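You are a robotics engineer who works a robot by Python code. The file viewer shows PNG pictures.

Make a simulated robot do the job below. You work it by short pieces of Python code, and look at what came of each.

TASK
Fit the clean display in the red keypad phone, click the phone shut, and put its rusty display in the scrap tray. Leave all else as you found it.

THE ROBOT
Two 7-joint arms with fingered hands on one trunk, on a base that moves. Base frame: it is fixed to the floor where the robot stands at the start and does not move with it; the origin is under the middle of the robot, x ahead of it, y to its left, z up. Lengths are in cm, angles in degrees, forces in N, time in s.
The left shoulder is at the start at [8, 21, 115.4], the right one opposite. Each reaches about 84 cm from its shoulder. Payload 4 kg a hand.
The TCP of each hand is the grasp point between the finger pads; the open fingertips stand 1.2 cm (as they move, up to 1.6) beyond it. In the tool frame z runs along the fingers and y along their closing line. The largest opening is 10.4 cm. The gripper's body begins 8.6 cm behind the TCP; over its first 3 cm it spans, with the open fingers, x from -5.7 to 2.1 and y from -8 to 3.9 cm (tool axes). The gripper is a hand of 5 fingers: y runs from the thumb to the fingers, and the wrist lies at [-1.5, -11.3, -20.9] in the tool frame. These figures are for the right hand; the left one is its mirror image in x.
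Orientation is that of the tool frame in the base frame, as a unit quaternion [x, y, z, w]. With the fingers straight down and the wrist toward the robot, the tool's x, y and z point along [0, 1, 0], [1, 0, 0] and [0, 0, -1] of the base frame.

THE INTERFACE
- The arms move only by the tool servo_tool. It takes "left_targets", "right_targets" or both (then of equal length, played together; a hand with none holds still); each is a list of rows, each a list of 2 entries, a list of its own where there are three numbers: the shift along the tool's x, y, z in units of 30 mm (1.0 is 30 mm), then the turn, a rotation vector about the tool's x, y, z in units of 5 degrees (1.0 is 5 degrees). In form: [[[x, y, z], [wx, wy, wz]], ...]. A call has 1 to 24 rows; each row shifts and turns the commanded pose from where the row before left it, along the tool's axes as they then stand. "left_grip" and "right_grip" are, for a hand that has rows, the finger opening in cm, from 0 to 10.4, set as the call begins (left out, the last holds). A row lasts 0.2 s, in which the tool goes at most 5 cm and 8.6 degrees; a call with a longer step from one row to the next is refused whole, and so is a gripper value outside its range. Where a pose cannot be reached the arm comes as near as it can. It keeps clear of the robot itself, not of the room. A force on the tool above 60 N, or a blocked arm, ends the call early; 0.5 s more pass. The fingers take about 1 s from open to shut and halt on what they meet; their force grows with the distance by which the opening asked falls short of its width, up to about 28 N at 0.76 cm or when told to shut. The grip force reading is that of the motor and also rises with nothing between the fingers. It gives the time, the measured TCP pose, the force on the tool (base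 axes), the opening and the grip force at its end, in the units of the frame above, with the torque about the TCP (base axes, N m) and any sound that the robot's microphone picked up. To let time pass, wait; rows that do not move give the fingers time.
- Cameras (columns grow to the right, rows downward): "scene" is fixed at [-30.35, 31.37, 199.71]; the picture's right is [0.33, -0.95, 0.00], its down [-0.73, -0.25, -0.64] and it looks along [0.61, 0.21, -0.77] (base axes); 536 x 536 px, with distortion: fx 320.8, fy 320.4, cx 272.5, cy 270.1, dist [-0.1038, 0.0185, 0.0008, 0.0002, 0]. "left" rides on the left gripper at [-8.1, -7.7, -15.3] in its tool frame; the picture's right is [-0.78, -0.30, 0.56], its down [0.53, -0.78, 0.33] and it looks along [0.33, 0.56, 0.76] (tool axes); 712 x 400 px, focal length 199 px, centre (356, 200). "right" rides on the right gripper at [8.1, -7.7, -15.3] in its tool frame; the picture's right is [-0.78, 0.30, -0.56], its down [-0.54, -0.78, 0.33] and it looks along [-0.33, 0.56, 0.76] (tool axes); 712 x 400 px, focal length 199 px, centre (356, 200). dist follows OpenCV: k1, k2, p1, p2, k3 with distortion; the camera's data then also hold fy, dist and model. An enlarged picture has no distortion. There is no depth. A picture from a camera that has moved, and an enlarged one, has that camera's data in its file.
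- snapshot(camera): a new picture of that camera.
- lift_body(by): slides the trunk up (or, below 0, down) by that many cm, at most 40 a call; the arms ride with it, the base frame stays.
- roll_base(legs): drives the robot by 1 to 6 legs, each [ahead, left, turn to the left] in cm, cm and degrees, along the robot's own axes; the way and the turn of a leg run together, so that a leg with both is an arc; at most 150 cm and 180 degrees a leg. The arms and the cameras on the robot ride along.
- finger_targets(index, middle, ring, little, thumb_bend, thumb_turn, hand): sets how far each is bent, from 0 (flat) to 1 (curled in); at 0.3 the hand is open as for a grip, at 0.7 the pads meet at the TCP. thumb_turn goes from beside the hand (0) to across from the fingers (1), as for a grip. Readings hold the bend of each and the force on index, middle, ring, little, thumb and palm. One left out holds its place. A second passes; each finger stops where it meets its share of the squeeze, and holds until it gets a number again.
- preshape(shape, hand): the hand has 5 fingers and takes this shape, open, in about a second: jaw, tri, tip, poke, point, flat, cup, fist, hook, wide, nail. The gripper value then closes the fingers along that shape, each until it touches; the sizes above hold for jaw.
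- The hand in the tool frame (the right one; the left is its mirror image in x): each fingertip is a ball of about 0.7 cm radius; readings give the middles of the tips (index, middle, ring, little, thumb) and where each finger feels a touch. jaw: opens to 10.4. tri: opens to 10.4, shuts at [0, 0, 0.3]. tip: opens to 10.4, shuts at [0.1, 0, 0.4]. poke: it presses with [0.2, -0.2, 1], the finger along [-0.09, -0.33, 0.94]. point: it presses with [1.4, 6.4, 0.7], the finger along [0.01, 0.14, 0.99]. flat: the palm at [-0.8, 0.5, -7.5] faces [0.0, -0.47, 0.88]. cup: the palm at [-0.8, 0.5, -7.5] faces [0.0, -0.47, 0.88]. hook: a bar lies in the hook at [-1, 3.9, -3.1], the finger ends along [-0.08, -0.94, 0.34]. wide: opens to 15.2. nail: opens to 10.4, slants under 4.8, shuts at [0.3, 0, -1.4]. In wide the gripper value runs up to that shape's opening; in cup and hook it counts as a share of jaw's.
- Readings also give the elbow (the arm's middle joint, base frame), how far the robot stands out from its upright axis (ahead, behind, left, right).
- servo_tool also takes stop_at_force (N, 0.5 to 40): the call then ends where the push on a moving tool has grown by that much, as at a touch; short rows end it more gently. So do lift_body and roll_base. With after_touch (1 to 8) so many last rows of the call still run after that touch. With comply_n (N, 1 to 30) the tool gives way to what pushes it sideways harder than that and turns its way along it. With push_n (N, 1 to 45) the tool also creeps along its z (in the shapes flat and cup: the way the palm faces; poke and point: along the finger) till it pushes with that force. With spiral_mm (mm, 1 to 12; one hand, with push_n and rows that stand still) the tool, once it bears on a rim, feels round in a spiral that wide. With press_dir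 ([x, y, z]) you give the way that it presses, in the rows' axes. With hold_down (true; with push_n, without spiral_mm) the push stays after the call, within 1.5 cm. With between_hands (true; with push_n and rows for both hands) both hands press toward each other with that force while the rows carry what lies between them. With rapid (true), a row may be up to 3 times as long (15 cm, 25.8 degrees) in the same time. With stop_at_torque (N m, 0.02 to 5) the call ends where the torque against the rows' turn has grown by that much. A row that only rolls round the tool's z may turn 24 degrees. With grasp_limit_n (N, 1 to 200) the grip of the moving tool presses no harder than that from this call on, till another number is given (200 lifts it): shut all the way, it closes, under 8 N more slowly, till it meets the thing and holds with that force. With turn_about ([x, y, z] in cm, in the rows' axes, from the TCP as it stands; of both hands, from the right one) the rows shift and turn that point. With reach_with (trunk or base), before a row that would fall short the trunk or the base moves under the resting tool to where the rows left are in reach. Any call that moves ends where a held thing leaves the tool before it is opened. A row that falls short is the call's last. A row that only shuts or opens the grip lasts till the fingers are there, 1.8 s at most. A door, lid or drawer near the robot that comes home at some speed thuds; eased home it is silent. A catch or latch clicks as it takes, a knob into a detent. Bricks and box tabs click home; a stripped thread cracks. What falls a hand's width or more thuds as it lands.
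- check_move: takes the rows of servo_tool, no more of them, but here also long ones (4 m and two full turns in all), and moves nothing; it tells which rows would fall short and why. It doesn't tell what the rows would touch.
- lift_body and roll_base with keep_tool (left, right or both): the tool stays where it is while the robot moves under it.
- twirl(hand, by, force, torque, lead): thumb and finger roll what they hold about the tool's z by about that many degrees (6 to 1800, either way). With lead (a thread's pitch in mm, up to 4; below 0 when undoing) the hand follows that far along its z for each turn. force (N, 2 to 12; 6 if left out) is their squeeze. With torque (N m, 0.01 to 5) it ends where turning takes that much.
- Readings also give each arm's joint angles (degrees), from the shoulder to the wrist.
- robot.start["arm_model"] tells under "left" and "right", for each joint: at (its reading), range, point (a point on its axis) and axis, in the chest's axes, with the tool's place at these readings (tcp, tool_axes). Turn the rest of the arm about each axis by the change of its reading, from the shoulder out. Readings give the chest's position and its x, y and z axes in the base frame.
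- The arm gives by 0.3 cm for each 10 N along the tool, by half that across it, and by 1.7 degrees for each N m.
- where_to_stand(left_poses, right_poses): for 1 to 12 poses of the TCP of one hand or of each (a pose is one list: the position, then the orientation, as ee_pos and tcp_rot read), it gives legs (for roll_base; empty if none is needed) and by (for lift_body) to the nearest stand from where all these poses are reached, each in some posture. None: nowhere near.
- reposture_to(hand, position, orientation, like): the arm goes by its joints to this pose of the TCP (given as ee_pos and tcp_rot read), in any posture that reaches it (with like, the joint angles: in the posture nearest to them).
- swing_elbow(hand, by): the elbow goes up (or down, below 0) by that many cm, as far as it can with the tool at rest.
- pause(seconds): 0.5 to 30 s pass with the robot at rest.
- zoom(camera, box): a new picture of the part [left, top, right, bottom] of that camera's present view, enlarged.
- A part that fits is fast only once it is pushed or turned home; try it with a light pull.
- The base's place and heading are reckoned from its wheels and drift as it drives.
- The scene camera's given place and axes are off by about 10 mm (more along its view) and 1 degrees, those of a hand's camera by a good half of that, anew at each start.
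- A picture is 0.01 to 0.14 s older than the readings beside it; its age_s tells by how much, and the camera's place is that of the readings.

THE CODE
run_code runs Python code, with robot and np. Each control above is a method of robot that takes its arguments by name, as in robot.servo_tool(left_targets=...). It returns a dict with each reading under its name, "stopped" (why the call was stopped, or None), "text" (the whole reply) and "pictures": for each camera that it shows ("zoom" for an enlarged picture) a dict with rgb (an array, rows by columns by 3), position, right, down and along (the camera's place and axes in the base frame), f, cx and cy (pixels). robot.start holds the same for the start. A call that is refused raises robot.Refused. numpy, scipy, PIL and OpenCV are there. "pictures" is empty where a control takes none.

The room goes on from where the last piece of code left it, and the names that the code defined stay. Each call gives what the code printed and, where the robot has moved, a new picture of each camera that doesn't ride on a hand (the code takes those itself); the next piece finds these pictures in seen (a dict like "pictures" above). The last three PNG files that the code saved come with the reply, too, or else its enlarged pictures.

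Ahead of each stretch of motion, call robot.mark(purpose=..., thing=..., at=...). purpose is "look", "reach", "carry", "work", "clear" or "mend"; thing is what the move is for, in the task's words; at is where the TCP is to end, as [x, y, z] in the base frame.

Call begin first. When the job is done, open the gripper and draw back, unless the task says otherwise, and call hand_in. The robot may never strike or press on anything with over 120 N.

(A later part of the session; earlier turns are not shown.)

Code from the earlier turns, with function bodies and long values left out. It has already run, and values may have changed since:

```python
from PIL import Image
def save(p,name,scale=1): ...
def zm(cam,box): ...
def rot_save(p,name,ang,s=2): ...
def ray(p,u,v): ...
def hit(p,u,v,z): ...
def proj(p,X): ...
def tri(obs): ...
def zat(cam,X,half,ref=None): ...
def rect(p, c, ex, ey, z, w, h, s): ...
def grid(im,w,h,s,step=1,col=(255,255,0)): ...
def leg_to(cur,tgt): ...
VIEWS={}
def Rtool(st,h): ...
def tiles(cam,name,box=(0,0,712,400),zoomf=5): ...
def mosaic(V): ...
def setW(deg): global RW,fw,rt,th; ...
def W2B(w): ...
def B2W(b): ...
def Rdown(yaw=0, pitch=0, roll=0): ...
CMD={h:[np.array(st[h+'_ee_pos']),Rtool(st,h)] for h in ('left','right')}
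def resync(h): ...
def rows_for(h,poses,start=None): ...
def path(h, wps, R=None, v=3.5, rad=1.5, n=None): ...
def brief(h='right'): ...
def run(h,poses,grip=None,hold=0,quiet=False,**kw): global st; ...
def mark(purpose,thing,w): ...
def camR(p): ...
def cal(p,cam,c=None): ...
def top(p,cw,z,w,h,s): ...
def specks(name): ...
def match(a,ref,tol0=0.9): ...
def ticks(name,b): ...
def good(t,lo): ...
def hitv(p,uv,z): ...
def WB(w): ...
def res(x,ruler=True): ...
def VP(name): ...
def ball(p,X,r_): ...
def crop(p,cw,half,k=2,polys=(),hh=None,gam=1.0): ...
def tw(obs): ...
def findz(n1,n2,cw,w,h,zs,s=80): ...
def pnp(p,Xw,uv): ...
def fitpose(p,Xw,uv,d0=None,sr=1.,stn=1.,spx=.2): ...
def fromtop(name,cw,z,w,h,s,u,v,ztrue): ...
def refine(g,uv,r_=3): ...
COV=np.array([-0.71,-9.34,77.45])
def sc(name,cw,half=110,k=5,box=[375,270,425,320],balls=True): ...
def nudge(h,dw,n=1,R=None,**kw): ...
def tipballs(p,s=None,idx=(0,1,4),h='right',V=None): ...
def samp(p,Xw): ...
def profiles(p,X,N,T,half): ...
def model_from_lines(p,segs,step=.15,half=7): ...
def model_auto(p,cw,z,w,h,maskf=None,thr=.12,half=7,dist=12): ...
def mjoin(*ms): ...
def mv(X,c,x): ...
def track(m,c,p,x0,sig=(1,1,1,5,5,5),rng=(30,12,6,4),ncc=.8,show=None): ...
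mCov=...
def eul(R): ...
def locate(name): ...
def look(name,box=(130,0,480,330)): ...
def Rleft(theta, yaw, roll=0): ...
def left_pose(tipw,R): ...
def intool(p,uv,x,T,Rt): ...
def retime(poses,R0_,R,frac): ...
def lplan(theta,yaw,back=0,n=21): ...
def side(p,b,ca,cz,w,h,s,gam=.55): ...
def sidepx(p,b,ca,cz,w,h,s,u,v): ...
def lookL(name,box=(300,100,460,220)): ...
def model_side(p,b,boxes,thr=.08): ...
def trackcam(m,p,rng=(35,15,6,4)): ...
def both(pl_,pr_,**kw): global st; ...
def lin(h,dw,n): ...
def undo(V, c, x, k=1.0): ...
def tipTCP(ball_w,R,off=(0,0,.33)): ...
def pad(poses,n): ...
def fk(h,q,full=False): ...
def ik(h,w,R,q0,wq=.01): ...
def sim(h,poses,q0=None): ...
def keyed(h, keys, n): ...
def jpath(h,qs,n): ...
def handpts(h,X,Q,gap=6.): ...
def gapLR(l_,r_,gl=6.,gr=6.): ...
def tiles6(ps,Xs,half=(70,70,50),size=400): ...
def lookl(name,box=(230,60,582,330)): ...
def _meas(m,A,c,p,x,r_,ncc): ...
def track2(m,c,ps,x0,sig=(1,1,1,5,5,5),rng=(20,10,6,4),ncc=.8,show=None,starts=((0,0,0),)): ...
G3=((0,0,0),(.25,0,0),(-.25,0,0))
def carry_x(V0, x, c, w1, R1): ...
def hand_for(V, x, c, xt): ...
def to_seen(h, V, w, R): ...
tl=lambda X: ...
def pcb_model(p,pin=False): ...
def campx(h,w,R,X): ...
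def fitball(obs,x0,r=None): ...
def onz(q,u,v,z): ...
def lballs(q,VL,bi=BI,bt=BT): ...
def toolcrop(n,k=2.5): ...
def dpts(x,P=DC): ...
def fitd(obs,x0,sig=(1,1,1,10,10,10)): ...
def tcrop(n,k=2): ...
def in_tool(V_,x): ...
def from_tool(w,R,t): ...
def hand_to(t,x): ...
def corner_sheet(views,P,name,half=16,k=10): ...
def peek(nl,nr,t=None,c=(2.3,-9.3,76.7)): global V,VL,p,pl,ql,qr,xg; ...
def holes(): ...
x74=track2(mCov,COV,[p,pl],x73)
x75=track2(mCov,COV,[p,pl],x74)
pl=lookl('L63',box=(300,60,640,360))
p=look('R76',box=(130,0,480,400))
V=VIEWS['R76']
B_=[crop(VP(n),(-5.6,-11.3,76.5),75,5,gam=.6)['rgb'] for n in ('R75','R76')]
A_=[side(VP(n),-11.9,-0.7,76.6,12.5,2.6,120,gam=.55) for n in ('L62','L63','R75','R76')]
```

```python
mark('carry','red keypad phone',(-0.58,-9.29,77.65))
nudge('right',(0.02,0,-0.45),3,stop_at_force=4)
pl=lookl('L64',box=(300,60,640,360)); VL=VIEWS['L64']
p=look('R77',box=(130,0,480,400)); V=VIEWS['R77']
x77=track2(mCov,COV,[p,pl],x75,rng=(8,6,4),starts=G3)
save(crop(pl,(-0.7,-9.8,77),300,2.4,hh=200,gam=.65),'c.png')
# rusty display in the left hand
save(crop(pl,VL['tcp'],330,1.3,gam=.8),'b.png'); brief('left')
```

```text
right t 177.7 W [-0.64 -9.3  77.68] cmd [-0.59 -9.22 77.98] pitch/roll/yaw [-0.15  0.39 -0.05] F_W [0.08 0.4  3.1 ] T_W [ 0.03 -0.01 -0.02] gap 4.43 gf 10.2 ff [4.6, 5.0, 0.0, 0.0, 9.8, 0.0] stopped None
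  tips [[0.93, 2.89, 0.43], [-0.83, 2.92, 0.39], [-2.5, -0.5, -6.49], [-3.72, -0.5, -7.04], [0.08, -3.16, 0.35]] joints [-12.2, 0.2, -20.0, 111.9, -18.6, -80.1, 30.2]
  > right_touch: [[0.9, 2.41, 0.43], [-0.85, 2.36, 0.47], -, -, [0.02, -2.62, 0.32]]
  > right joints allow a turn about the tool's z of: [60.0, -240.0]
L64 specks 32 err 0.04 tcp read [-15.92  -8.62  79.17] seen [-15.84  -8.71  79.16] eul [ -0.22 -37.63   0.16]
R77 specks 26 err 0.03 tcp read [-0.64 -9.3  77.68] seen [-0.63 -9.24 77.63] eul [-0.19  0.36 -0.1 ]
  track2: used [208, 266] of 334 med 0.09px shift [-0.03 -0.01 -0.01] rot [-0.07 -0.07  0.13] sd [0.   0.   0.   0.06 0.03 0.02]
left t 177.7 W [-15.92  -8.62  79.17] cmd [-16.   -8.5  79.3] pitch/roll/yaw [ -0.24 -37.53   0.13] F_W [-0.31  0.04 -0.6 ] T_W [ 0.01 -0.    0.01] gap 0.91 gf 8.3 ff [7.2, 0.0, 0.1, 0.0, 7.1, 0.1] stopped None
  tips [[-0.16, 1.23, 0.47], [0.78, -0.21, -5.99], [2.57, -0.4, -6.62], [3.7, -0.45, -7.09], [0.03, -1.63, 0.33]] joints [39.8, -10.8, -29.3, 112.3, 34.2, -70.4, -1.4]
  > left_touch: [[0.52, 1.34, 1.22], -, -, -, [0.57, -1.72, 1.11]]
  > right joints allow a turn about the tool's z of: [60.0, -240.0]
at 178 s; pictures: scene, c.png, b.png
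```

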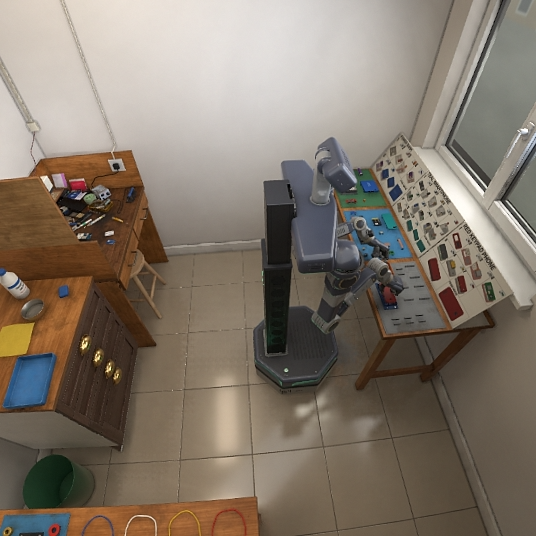

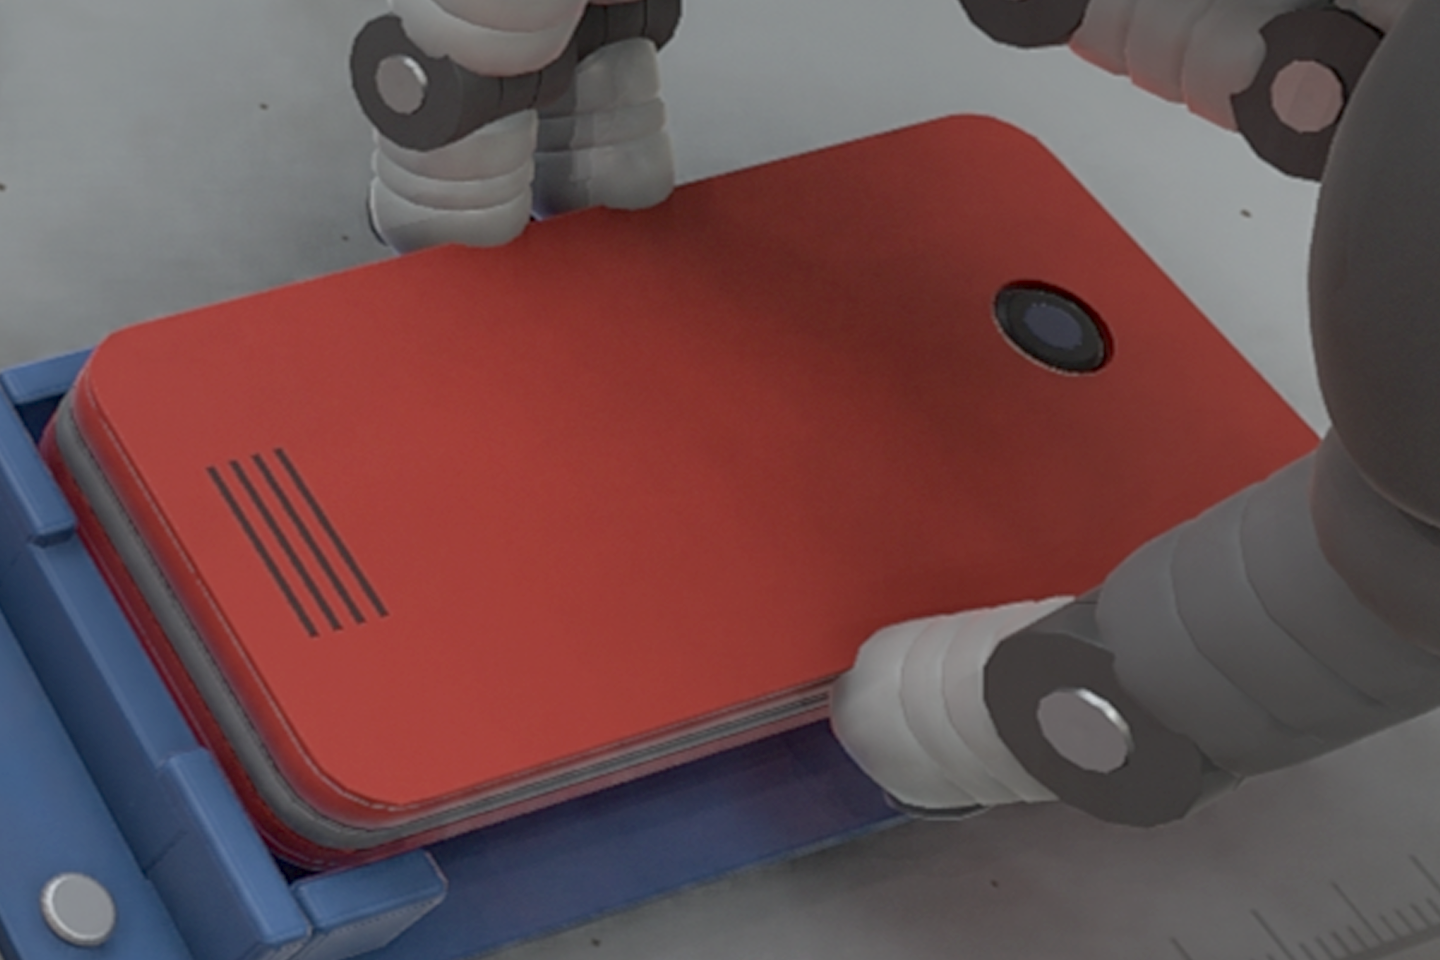

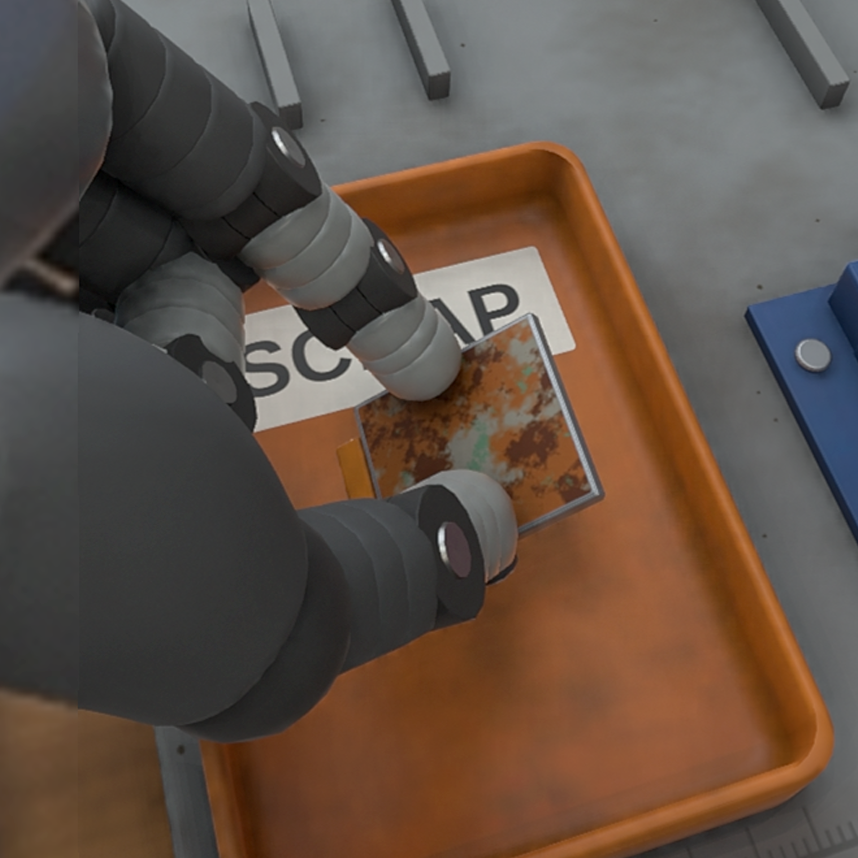

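```python
mark('clear','red keypad phone',(14,-8,88))
run('right',[],hold=2,grip=7.5,grasp_limit_n=200,quiet=True)
c0=B2W(CMD['right'][0])
pr_=path('right',[c0+[0,0,3.0],(14,-8,88)],Rdown(0,0,15),n=10,rad=2.5)
pr_=[(q[0],CMD['right'][1] if i<2 else q[1]) for i,q in enumerate(pr_)]
wl,Rl=to_seen('left',VL,(-15.5,-8.4,76.5),Rdown(0,0,-2))
pl_=[tuple(CMD['left'])]*3+path('left',[wl],Rl,n=9); pr_=pad(pr_,12)
print([gapLR(l,r,1,7.5)[0] for l,r in zip(pl_,pr_)])
mark('carry','rusty display',(-15.5,-8.4,75.8))
both(pl_,pr_)
pl=lookl('L65',box=(230,60,640,400)); VL=VIEWS['L65']
save(crop(pl,VL['tcp'],330,1.3,gam=.8),'b.png')
p=look('R78',box=(0,0,480,400)); V=VIEWS['R78']
save(crop(p,(-0.7,-9.3,77),300,1.6,gam=.7),'a.png')
```

```text
[np.float64(5.1), np.float64(5.6), np.float64(8.3), np.float64(10.3), np.float64(12.1), np.float64(13.6), np.float64(14.9), np.float64(16.0), np.float64(16.8), np.float64(17.2), np.float64(16.6), np.float64(16.2)]
left t 182.2 W [-15.55  -8.35  76.78] cmd [-15.66  -8.19  76.64] pitch/roll/yaw [ 0.02 -2.   -0.16] F_W [-0.05  0.13 -0.6 ] T_W [-0.04  0.01 -0.01] gap 0.91 gf 8.3 ff [7.0, 0.0, 0.0, 0.1, 7.0, 0.1] stopped None
  tips [[-0.16, 1.23, 0.47], [0.78, -0.21, -5.99], [2.57, -0.4, -6.62], [3.7, -0.45, -7.09], [0.03, -1.63, 0.33]] joints [25.0, -4.3, -46.9, 112.4, -14.6, -73.9, 21.0]
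  > left_touch: [[0.51, 1.44, 1.15], -, -, -, [0.53, -1.76, 1.16]]
  > left joints allow a turn about the tool's z of: [230.0, -60.0]
  > right joints allow a turn about the tool's z of: [50.0, -210.0]
right t 182.2 W [13.81 -7.97 87.62] cmd [14. -8. 88.] pitch/roll/yaw [-0.6  14.88  0.11] F_W [ 0.41 -0.53  0.1 ] T_W [-0.    0.02 -0.03] gap 7.35 gf 0.2 ff [0.0, 0.0, 0.0, 0.1, 0.1, 0.0] stopped None
  tips [[0.89, 4.38, 0.31], [-0.86, 4.36, 0.38], [-2.51, -0.67, -5.55], [-3.66, -0.92, -6.18], [0.02, -4.59, 0.29]] joints [12.1, 9.7, 3.5, 123.6, 20.9, -99.2, -1.2]
  > left joints allow a turn about the tool's z of: [230.0, -60.0]
  > right joints allow a turn about the tool's z of: [50.0, -210.0]
L65 specks 30 err 0.11 tcp read [-15.55  -8.35  76.78] seen [-15.48  -8.45  76.49] eul [ 0.08 -2.   -0.04]
R78 specks 45 err 0.04 tcp read [13.81 -7.97 87.62] seen [13.93 -7.98 87.7 ] eul [-0.58 14.93 -0.02]
at 182 s; pictures: scene, b.png, a.png
```

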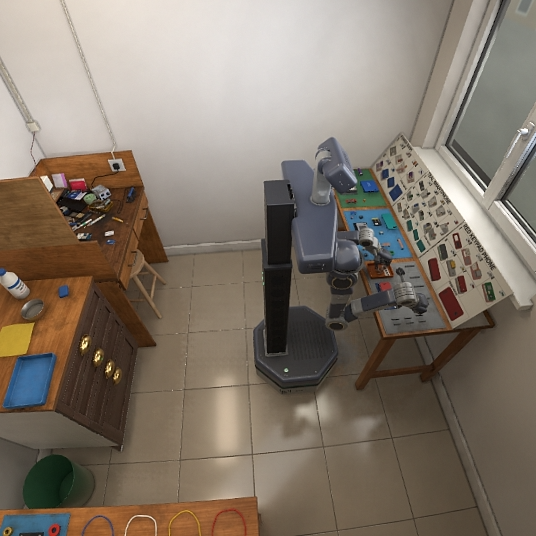

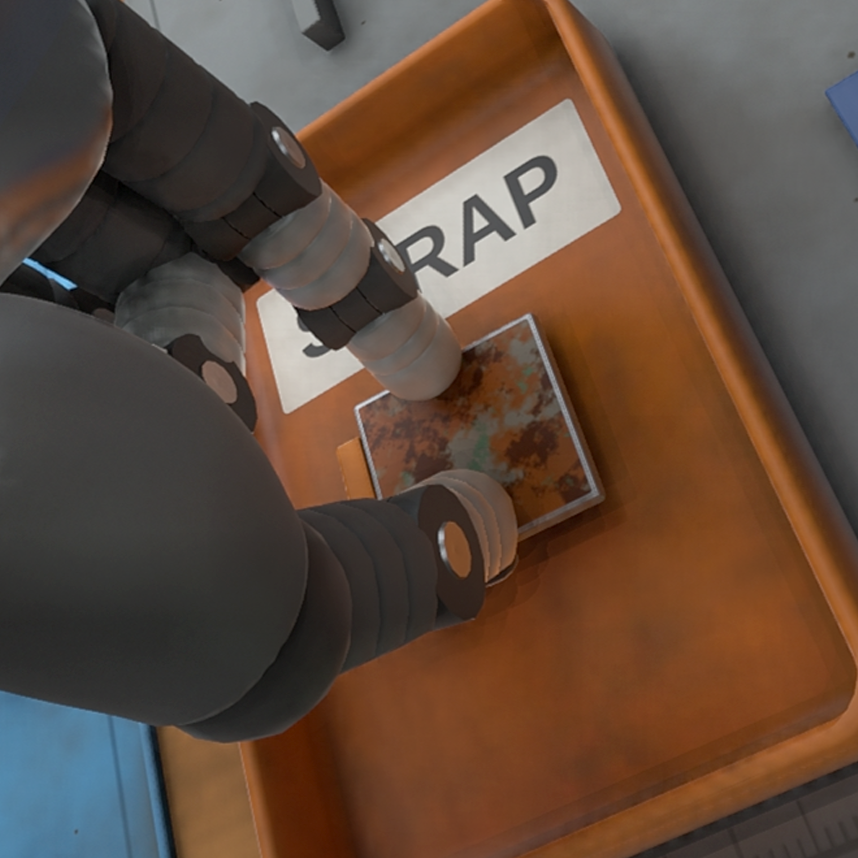

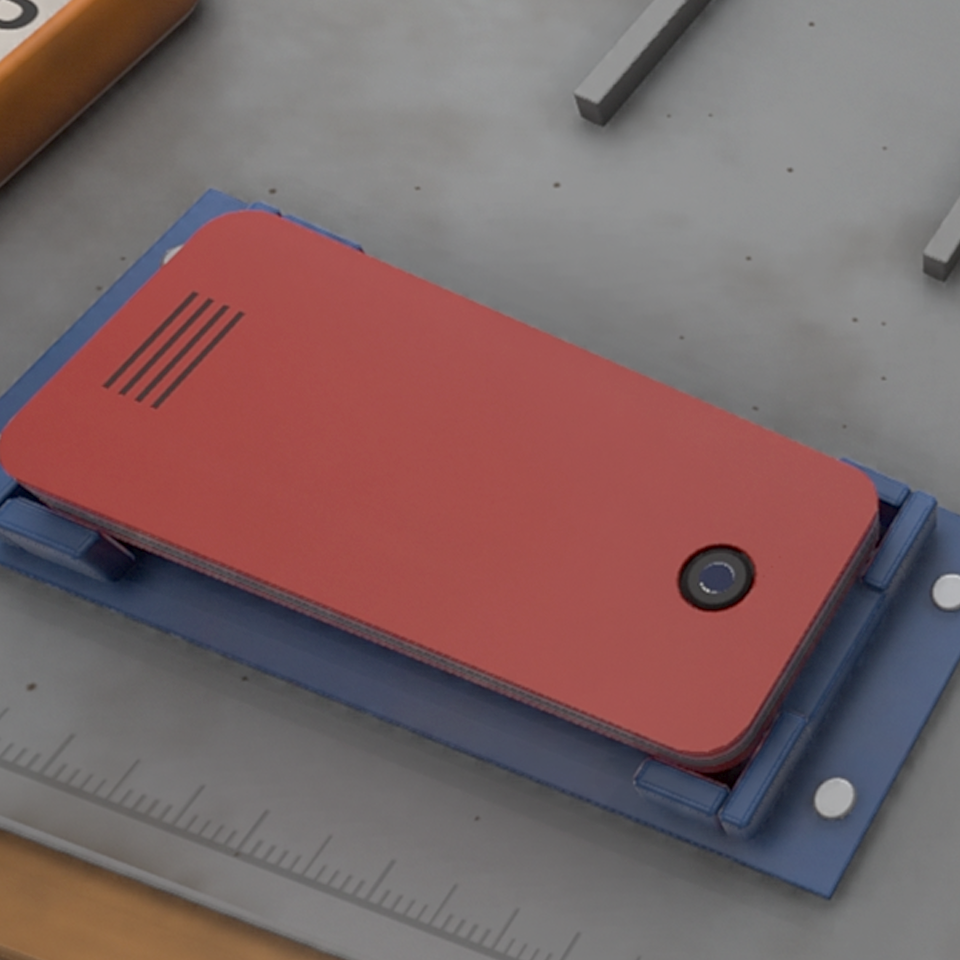

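```python
nudge('left',(0,0,-1.0),4,stop_at_force=1.5)
mark('clear','rusty display',(-17,-10,88))
run('left',[],hold=2,grip=3.5,quiet=True)
c0=B2W(CMD['left'][0])
run('left',path('left',[c0+[0,0,4.5],(-17,-10,88)],Rdown(0,0,-15),n=7,rad=2.5))
pl=lookl('L66',box=(230,60,640,400)); VL=VIEWS['L66']
p=look('R79',box=(0,0,480,400)); V=VIEWS['R79']
xF=track2(mCov,COV,[p,pl],x77,rng=(8,6,4),starts=G3)
save(crop(pl,(-8,-7,75.5),600,1.2,hh=420,gam=.8),'a.png'); save(crop(p,(0,-3,75.5),620,1.1,hh=520,gam=.8),'b.png')
A_=[side(VP(n),-11.87,-0.7,76.6,12.5,2.6,120,gam=.55) for n in ('L66','R79')]
Image.fromarray(np.vstack(A_)).save('c.png')
```

```text
left t 183.5 W [-15.72  -8.39  76.08] cmd [-15.72  -8.39  76.08] pitch/roll/yaw [ 0.21 -2.16 -0.05] F_W [-0.35 -0.5   0.4 ] T_W [0.01 0.   0.  ] gap 0.91 gf 7.9 ff [8.1, 0.0, 0.0, 0.0, 7.3, 0.0] stopped stopped in row 4 (left hand): the force on the tool changed by as much as was asked; the commanded pose now lies on the row's line, as far along as the tool got
  tips [[-0.16, 1.23, 0.47], [0.78, -0.21, -5.99], [2.57, -0.4, -6.62], [3.7, -0.45, -7.09], [0.03, -1.63, 0.33]] joints [25.3, -5.1, -46.2, 111.9, -14.5, -72.5, 20.2]
  > left_touch: [[0.39, 1.36, 1.24], -, -, -, [0.6, -1.74, 1.16]]
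  > left joints allow a turn about the tool's z of: [230.0, -60.0]
  > stopped in row 4 (left hand): the force on the tool changed by as much as was asked; the commanded pose now lies on the row's line, as far along as the tool got
left t 186.6 W [-16.74 -10.01  88.17] cmd [-17. -10.  88.] pitch/roll/yaw [ -0.52 -14.62   0.11] F_W [-0.12 -0.94 -0.7 ] T_W [ 0.04 -0.02 -0.01] gap 3.55 gf 0.2 ff [0.0, 0.0, 0.1, 0.1, 0.1, 0.0] stopped None
  tips [[0.04, 2.49, 0.38], [0.88, -0.4, -4.69], [2.51, -0.74, -5.48], [3.56, -0.85, -6.2], [0.0, -2.66, 0.31]] joints [27.4, 8.2, -41.0, 129.1, 7.3, -96.0, 23.9]
  > left joints allow a turn about the tool's z of: [240.0, -30.0]
L66 specks 47 err 0.04 tcp read [-16.74 -10.01  88.17] seen [-16.68 -10.11  88.17] eul [ -0.43 -14.61   0.27]
R79 specks 45 err 0.03 tcp read [13.79 -7.97 87.62] seen [13.91 -7.98 87.7 ] eul [-0.58 14.91 -0.02]
  track2: used [216, 270] of 334 med 0.07px shift [-0.03 -0.01 -0.01] rot [0.16 0.04 0.12] sd [0.   0.   0.   0.12 0.04 0.02]
at 187 s; pictures: scene, a.png, b.png, c.png
```

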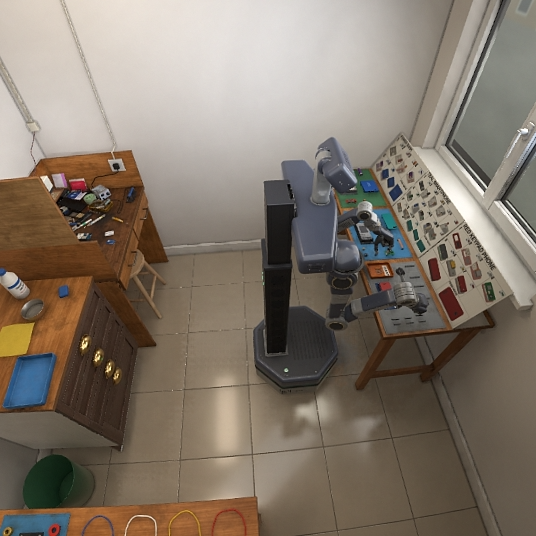

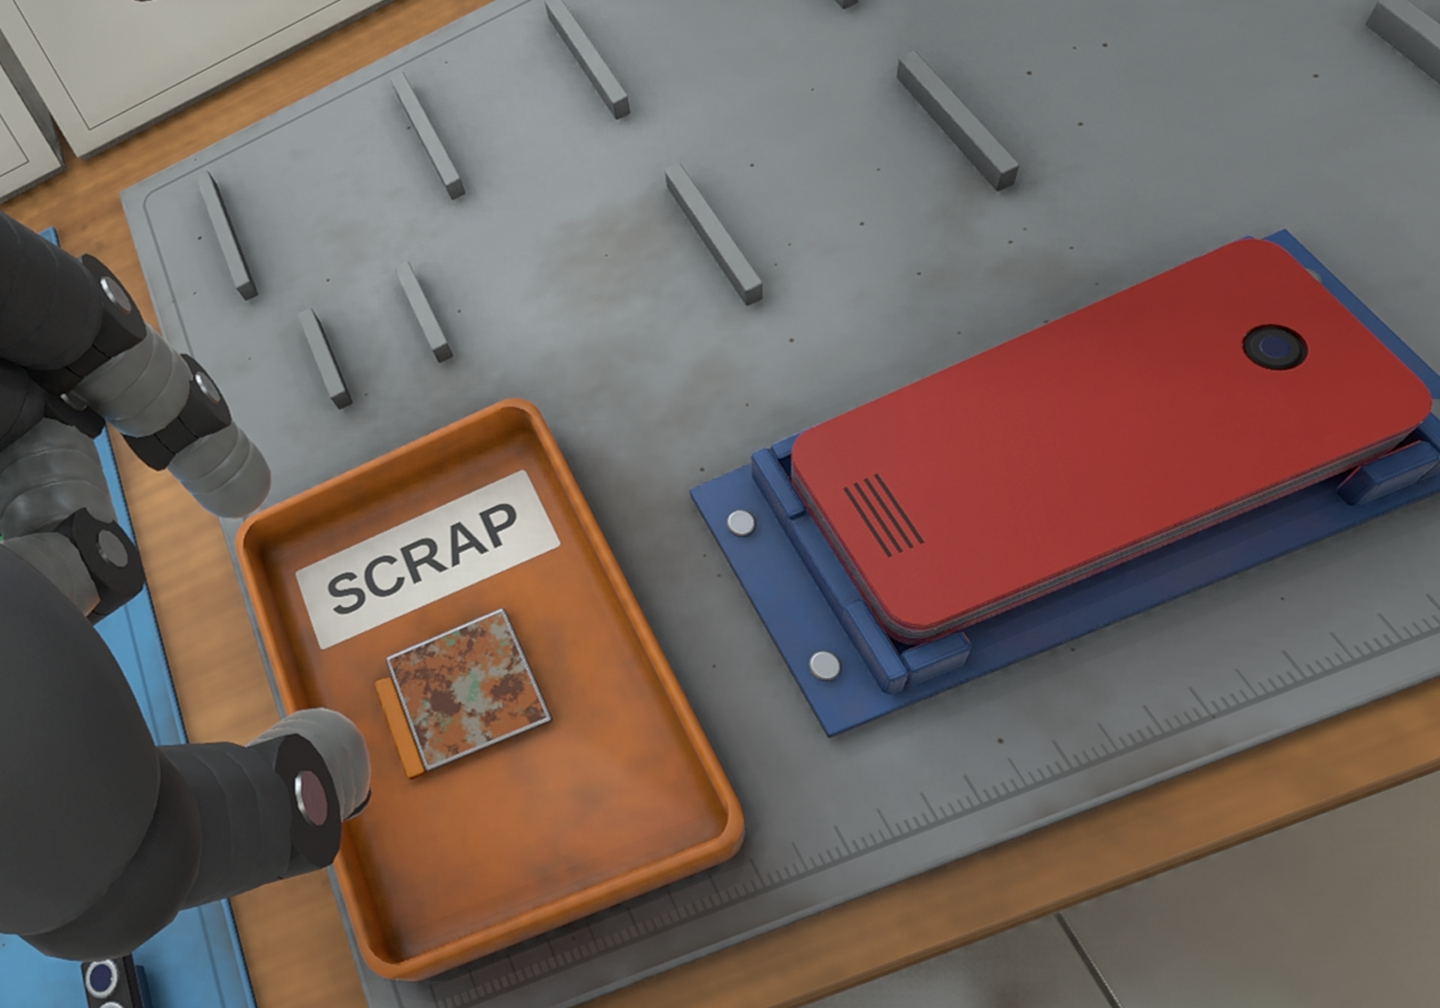

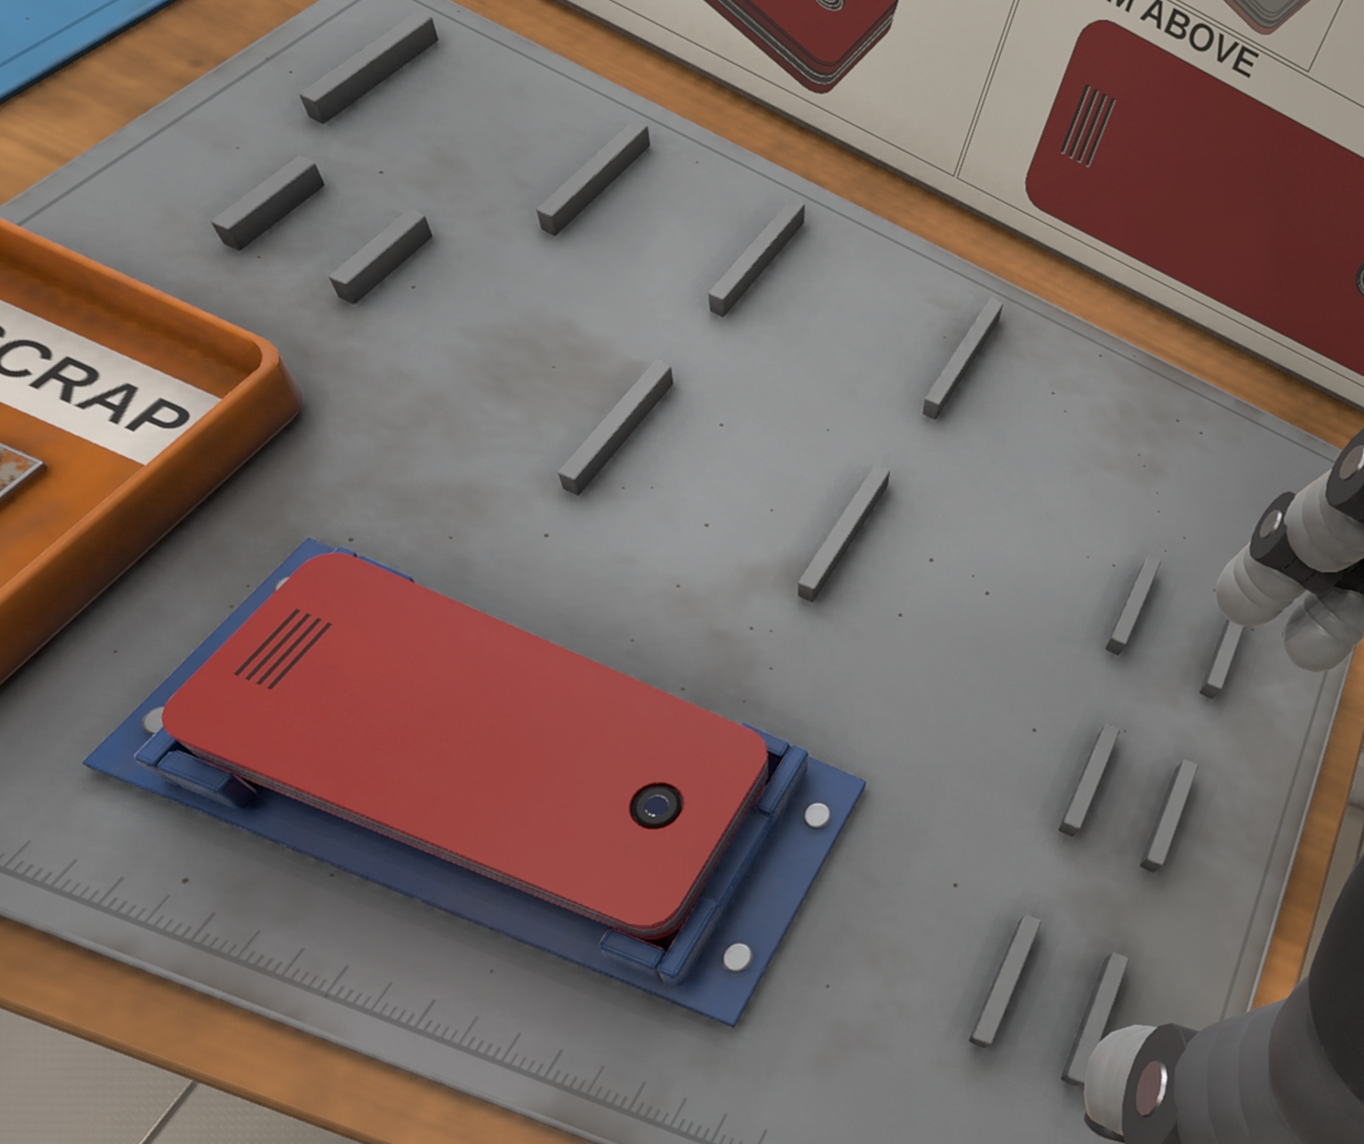

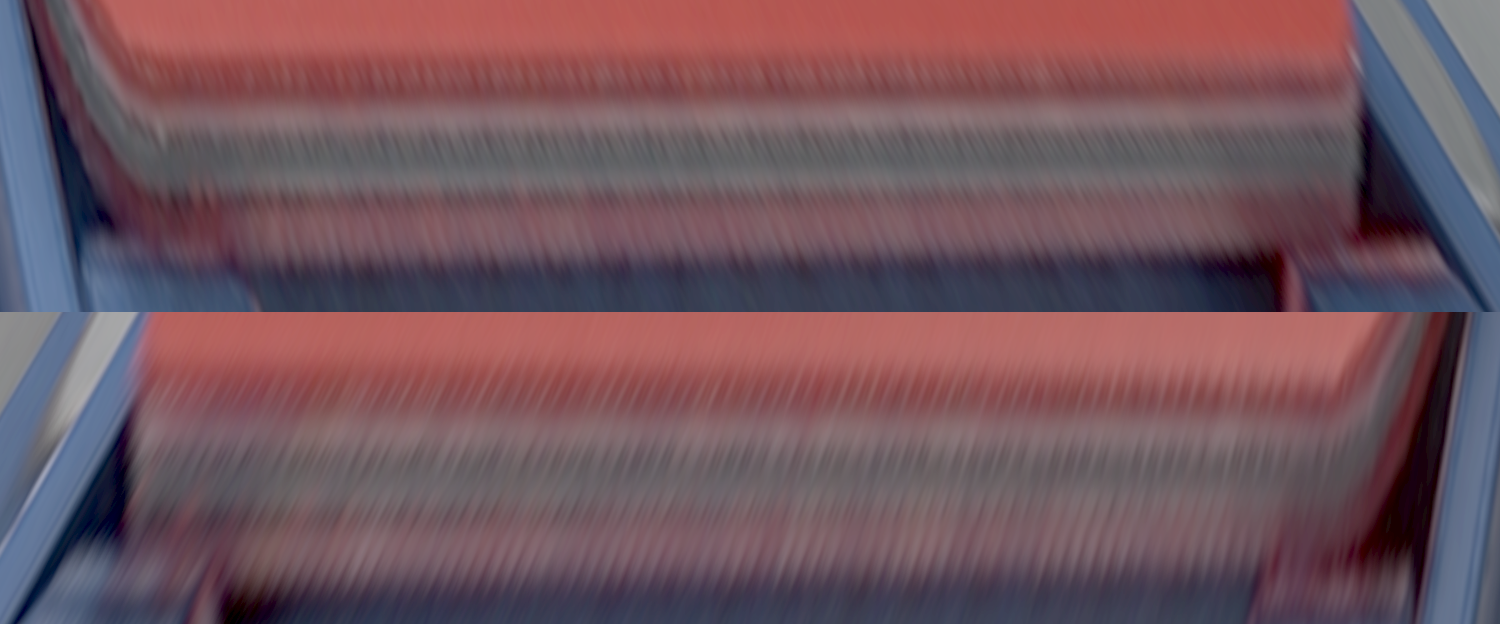

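Request:
hand_in()

```text
Handed in.
```

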